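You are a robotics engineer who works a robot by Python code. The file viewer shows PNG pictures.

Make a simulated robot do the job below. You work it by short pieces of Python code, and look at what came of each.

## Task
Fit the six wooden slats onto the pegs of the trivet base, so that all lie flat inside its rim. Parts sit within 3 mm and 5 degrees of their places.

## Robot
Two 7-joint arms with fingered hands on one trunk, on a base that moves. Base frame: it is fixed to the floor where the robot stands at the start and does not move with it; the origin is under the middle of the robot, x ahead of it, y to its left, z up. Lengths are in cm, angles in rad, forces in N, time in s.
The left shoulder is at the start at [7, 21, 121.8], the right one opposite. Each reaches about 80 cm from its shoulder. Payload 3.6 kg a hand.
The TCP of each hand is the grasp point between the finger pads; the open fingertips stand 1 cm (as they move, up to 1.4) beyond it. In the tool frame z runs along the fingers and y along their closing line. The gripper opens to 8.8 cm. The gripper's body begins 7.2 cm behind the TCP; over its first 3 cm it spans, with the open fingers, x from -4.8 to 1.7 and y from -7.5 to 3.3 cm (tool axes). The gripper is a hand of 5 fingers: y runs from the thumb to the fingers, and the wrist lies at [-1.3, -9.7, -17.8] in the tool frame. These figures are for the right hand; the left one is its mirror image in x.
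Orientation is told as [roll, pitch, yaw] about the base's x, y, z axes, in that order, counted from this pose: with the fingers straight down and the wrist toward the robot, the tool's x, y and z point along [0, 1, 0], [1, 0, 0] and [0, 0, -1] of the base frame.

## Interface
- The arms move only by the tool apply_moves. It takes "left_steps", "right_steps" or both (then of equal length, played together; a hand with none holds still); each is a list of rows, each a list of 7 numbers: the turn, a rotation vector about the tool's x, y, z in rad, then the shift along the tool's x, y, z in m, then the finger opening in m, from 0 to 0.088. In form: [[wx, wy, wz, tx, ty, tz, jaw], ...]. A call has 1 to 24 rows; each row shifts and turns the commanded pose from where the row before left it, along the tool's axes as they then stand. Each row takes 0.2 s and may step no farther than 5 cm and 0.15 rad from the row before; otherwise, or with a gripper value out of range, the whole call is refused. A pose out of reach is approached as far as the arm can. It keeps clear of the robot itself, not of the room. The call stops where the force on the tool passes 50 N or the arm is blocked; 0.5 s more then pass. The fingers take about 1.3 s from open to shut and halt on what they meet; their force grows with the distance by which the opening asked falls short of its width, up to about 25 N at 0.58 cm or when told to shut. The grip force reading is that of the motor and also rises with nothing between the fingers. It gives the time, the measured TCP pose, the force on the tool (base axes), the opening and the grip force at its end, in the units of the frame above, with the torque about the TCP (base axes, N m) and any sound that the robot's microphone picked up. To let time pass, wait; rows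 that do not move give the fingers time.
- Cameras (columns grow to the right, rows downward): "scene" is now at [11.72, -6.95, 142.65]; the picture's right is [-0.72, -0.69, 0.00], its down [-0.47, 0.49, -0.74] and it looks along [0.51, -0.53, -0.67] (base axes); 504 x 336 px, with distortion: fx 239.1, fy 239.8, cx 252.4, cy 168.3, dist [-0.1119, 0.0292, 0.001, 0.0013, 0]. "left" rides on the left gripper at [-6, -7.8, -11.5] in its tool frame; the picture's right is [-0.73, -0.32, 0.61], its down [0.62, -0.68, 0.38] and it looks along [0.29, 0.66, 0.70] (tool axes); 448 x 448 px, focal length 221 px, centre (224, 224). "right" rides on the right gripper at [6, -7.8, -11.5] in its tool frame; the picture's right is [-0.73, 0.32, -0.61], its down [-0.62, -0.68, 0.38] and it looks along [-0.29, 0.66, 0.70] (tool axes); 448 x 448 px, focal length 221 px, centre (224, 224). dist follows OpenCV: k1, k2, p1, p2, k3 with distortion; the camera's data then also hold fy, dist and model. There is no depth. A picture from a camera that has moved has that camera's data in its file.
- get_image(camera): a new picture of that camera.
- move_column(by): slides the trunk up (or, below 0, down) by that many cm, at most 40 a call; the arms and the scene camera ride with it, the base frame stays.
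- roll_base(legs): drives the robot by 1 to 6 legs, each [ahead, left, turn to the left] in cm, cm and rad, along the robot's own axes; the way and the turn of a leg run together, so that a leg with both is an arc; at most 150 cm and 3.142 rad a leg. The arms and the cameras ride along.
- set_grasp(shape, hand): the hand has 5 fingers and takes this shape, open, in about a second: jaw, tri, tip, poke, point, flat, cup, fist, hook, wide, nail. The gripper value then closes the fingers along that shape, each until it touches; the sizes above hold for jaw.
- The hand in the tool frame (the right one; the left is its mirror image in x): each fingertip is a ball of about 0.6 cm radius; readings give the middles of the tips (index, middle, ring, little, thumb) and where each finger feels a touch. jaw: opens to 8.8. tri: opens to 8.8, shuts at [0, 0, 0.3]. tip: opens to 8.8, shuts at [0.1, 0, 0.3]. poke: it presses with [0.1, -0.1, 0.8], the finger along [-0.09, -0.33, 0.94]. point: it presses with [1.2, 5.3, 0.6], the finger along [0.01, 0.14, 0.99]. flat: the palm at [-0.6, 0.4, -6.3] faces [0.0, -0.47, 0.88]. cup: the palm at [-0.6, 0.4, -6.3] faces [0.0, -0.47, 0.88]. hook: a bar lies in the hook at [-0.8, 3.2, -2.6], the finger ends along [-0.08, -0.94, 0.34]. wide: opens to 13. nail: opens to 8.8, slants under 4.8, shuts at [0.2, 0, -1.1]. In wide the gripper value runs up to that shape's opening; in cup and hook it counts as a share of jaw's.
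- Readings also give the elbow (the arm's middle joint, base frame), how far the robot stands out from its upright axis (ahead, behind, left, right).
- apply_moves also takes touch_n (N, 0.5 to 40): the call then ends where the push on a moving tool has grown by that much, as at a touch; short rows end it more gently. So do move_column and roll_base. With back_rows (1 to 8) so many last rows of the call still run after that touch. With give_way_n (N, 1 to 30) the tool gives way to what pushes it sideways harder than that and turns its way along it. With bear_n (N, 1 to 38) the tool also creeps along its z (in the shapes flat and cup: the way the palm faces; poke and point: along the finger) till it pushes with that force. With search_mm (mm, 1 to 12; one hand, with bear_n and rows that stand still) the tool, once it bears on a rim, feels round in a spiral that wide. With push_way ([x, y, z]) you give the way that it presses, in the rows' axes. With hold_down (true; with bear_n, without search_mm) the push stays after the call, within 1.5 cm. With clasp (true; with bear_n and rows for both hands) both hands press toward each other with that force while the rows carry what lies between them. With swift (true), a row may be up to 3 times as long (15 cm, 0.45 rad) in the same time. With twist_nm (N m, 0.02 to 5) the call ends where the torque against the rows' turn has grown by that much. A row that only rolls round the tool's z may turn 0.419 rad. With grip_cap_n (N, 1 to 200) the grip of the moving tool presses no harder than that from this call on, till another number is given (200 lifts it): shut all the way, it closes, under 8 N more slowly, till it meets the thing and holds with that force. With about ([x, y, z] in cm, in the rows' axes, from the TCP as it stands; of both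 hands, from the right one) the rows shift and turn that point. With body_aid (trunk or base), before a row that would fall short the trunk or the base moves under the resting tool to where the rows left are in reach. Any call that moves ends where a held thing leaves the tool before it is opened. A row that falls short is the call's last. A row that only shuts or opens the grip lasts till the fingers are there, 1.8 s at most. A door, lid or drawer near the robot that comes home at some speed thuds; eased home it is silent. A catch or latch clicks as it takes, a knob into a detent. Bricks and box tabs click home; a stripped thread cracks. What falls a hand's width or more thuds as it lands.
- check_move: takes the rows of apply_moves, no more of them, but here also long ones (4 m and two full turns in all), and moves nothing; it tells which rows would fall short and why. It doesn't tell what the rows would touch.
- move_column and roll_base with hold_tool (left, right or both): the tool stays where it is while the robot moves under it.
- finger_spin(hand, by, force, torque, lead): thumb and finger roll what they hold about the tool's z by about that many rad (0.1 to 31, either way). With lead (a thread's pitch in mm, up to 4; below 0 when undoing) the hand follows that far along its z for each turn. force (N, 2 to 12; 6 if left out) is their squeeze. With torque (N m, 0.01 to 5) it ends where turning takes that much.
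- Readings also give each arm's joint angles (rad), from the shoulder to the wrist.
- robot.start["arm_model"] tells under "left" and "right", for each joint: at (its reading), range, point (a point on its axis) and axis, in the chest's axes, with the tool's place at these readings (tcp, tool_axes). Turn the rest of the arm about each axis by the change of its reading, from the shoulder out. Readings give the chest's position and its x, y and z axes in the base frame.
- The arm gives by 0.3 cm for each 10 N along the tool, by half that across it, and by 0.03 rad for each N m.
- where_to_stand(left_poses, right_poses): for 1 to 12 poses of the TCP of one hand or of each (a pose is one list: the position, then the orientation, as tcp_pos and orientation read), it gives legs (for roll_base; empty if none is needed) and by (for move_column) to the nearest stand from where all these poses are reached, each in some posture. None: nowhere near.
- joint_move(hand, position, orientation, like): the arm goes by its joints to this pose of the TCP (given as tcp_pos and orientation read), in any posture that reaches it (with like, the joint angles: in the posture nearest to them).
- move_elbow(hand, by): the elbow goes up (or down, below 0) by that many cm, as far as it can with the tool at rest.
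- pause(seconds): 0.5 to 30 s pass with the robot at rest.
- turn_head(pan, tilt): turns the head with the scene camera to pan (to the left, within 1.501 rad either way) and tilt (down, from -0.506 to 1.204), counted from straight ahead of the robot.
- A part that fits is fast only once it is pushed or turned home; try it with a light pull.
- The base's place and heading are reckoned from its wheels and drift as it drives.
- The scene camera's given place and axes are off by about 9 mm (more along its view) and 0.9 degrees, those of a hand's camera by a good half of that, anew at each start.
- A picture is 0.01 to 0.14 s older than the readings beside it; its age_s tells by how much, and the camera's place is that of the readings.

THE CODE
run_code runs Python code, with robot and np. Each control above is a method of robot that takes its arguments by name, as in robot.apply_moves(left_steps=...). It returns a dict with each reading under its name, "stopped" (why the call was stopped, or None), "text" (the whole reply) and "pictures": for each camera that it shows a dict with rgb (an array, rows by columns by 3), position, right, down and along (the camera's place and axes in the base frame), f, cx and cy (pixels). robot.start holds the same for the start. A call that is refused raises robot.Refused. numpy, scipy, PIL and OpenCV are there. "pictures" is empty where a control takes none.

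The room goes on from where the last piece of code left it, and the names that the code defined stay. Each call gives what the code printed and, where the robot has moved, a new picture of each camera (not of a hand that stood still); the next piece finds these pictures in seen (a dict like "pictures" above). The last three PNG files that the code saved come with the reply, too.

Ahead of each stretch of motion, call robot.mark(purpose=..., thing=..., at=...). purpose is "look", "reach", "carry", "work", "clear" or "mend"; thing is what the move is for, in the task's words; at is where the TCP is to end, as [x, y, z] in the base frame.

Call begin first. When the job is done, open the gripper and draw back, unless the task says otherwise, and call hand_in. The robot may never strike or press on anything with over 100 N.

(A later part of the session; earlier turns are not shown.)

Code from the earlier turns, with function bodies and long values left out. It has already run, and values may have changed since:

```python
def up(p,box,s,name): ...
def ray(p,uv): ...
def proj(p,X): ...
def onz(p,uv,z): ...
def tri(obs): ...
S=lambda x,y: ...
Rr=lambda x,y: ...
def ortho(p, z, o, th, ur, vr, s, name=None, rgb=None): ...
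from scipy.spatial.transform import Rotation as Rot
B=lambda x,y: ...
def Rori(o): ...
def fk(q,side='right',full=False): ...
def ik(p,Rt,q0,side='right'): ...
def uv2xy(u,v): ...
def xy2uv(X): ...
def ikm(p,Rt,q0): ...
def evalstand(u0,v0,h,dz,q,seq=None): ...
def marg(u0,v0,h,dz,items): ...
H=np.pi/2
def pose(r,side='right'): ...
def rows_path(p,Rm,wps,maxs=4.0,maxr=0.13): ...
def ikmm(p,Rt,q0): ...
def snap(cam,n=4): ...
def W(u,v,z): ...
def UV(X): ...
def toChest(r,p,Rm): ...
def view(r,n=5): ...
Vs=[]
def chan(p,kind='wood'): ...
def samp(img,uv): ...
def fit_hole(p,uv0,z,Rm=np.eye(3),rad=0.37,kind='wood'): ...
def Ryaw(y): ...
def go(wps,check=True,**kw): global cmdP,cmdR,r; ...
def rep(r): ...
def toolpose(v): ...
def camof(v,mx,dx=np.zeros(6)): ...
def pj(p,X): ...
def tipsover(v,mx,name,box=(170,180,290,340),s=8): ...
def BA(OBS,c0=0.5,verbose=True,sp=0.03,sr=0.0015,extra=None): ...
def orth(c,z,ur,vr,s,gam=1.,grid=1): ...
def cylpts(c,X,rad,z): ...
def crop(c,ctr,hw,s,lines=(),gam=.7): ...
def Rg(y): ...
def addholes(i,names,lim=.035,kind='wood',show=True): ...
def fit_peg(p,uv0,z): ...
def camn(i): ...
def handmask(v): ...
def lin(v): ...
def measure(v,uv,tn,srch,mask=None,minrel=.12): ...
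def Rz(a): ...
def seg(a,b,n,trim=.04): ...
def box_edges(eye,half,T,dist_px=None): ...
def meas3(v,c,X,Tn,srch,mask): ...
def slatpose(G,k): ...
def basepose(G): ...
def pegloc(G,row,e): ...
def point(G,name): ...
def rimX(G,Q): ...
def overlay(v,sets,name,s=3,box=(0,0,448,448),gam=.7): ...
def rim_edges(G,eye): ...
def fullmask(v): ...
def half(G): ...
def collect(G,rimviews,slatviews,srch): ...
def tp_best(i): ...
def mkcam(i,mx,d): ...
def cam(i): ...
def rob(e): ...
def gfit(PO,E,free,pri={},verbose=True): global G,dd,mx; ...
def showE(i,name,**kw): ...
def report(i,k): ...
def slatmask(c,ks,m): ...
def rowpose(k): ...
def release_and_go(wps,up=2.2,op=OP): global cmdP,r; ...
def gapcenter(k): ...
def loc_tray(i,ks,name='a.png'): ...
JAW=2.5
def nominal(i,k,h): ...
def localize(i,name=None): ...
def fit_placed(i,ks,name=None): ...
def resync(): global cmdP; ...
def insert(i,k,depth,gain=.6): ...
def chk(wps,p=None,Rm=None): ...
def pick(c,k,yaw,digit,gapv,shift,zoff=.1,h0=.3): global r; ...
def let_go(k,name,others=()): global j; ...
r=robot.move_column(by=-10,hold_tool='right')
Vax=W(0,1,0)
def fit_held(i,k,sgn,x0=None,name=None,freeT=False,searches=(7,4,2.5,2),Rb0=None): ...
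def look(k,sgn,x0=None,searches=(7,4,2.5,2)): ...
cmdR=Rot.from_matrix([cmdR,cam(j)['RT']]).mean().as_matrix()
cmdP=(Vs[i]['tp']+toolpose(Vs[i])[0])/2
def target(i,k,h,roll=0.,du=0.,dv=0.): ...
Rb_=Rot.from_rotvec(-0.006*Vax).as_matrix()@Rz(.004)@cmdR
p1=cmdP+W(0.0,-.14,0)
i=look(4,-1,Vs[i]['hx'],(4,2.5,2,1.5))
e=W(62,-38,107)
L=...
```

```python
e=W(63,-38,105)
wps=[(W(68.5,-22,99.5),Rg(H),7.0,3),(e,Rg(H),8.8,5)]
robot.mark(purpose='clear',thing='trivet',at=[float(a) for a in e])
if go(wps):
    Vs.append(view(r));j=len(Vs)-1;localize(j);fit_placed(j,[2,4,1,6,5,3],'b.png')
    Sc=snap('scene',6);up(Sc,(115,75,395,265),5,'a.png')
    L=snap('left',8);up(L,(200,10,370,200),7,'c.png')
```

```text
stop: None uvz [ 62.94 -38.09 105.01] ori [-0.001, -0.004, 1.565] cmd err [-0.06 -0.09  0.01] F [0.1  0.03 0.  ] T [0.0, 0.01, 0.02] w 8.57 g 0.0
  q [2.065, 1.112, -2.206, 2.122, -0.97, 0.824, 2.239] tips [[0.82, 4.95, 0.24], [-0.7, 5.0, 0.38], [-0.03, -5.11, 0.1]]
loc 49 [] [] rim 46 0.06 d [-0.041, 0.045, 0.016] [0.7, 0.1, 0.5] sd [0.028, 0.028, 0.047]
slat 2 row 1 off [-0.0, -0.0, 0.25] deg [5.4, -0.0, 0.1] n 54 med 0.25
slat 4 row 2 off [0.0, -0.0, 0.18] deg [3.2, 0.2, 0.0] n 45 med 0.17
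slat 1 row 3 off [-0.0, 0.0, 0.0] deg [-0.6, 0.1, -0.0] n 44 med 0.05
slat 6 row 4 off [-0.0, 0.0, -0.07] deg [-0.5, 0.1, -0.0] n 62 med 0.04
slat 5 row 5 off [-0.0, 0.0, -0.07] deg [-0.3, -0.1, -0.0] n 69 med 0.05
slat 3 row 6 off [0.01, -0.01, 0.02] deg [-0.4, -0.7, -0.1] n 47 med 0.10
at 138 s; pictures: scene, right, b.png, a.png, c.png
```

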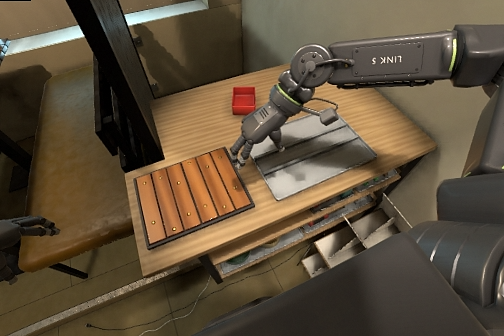

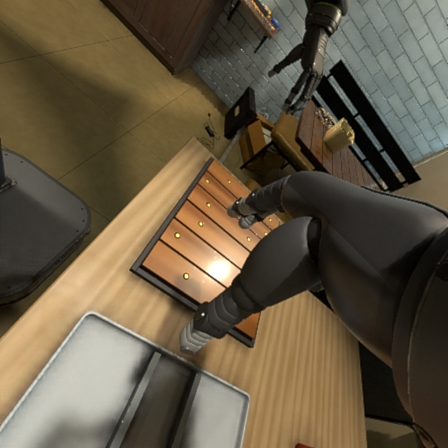

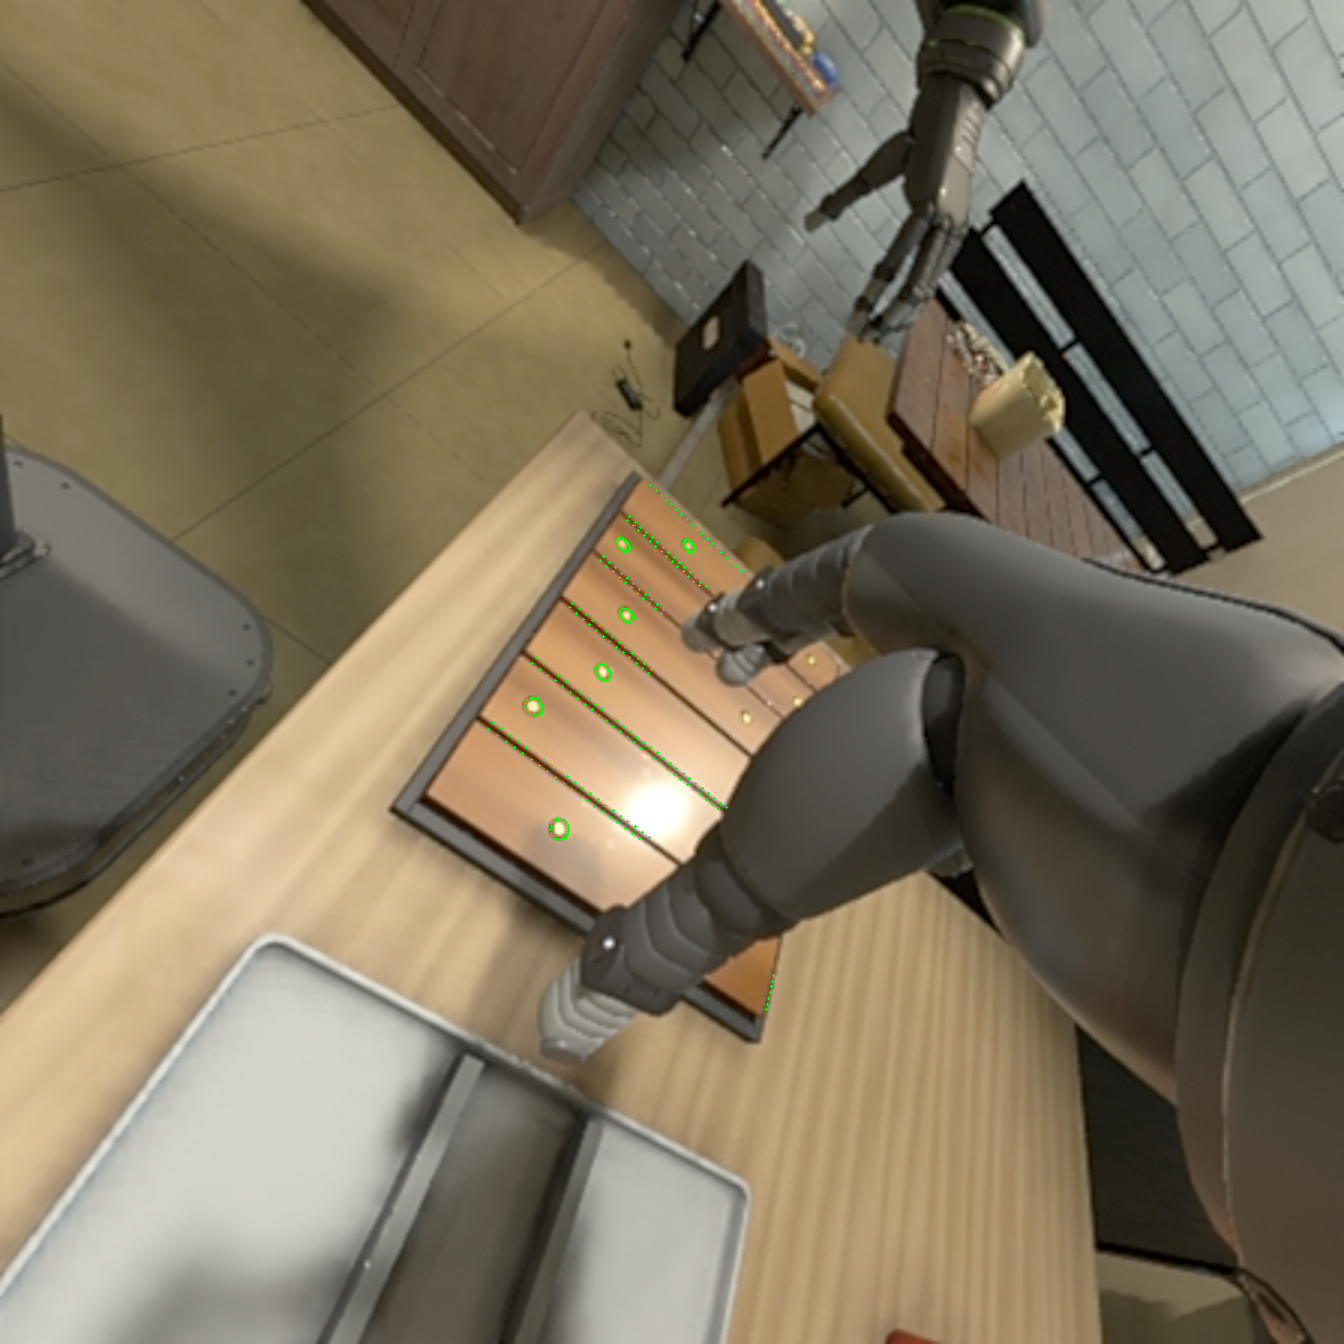

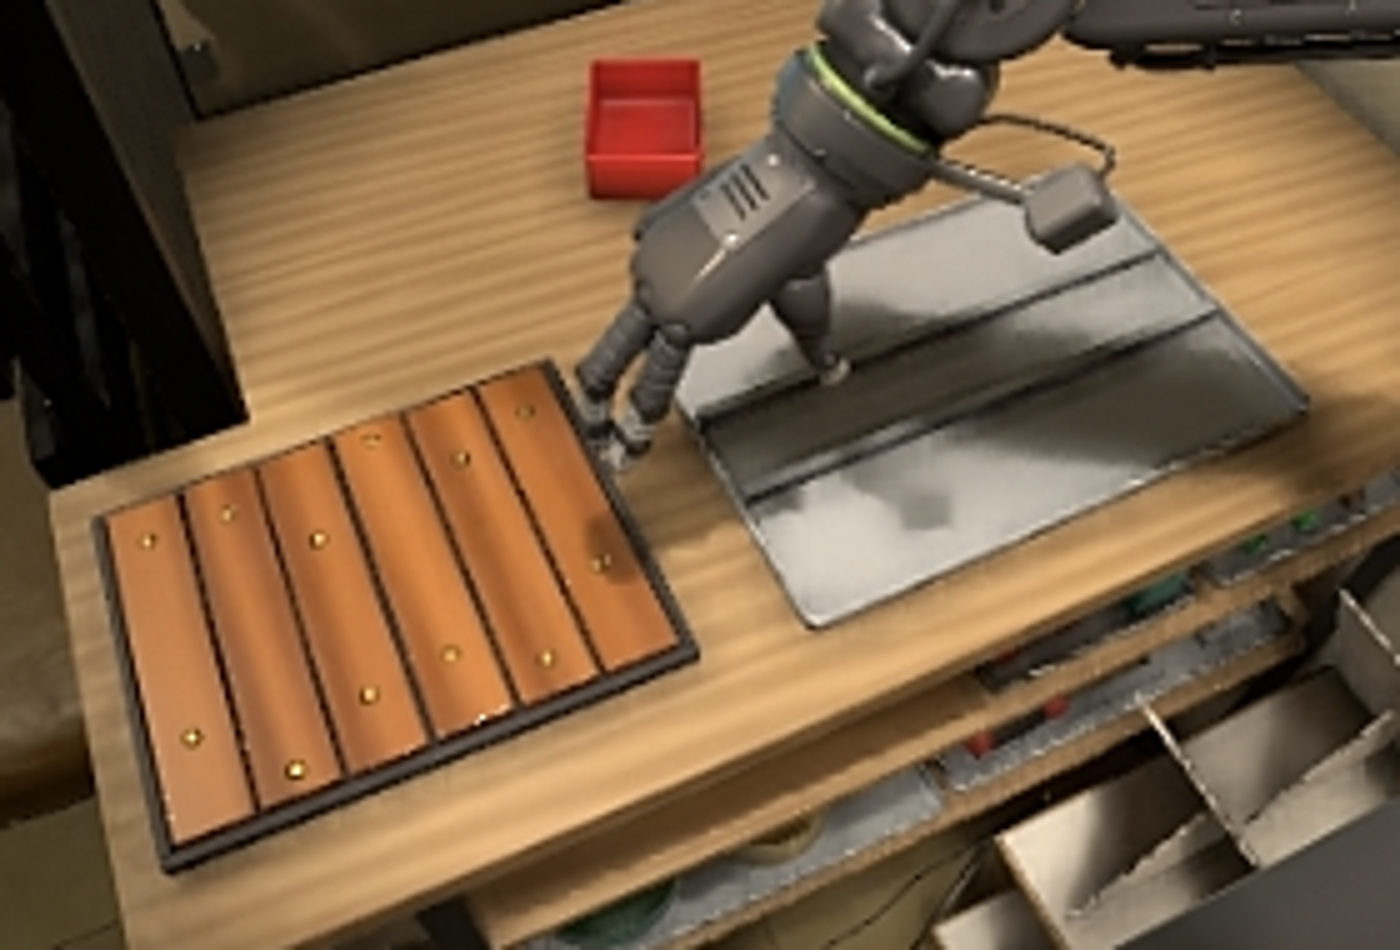

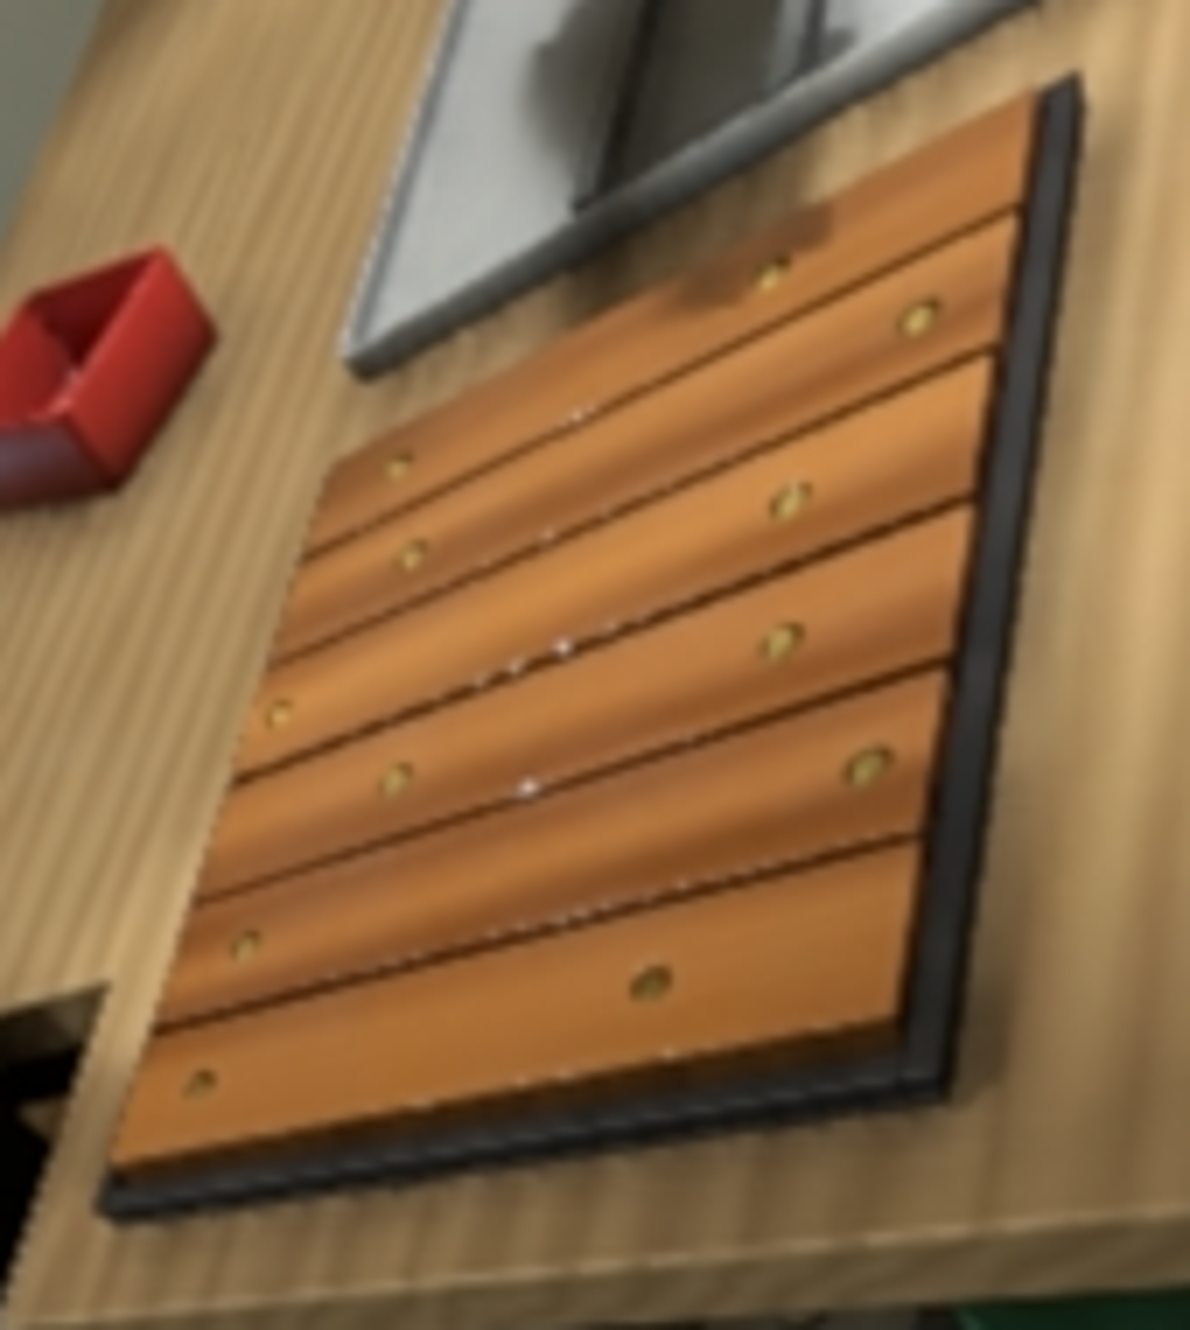

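Request:
hand_in()

```text
Handed in.
```

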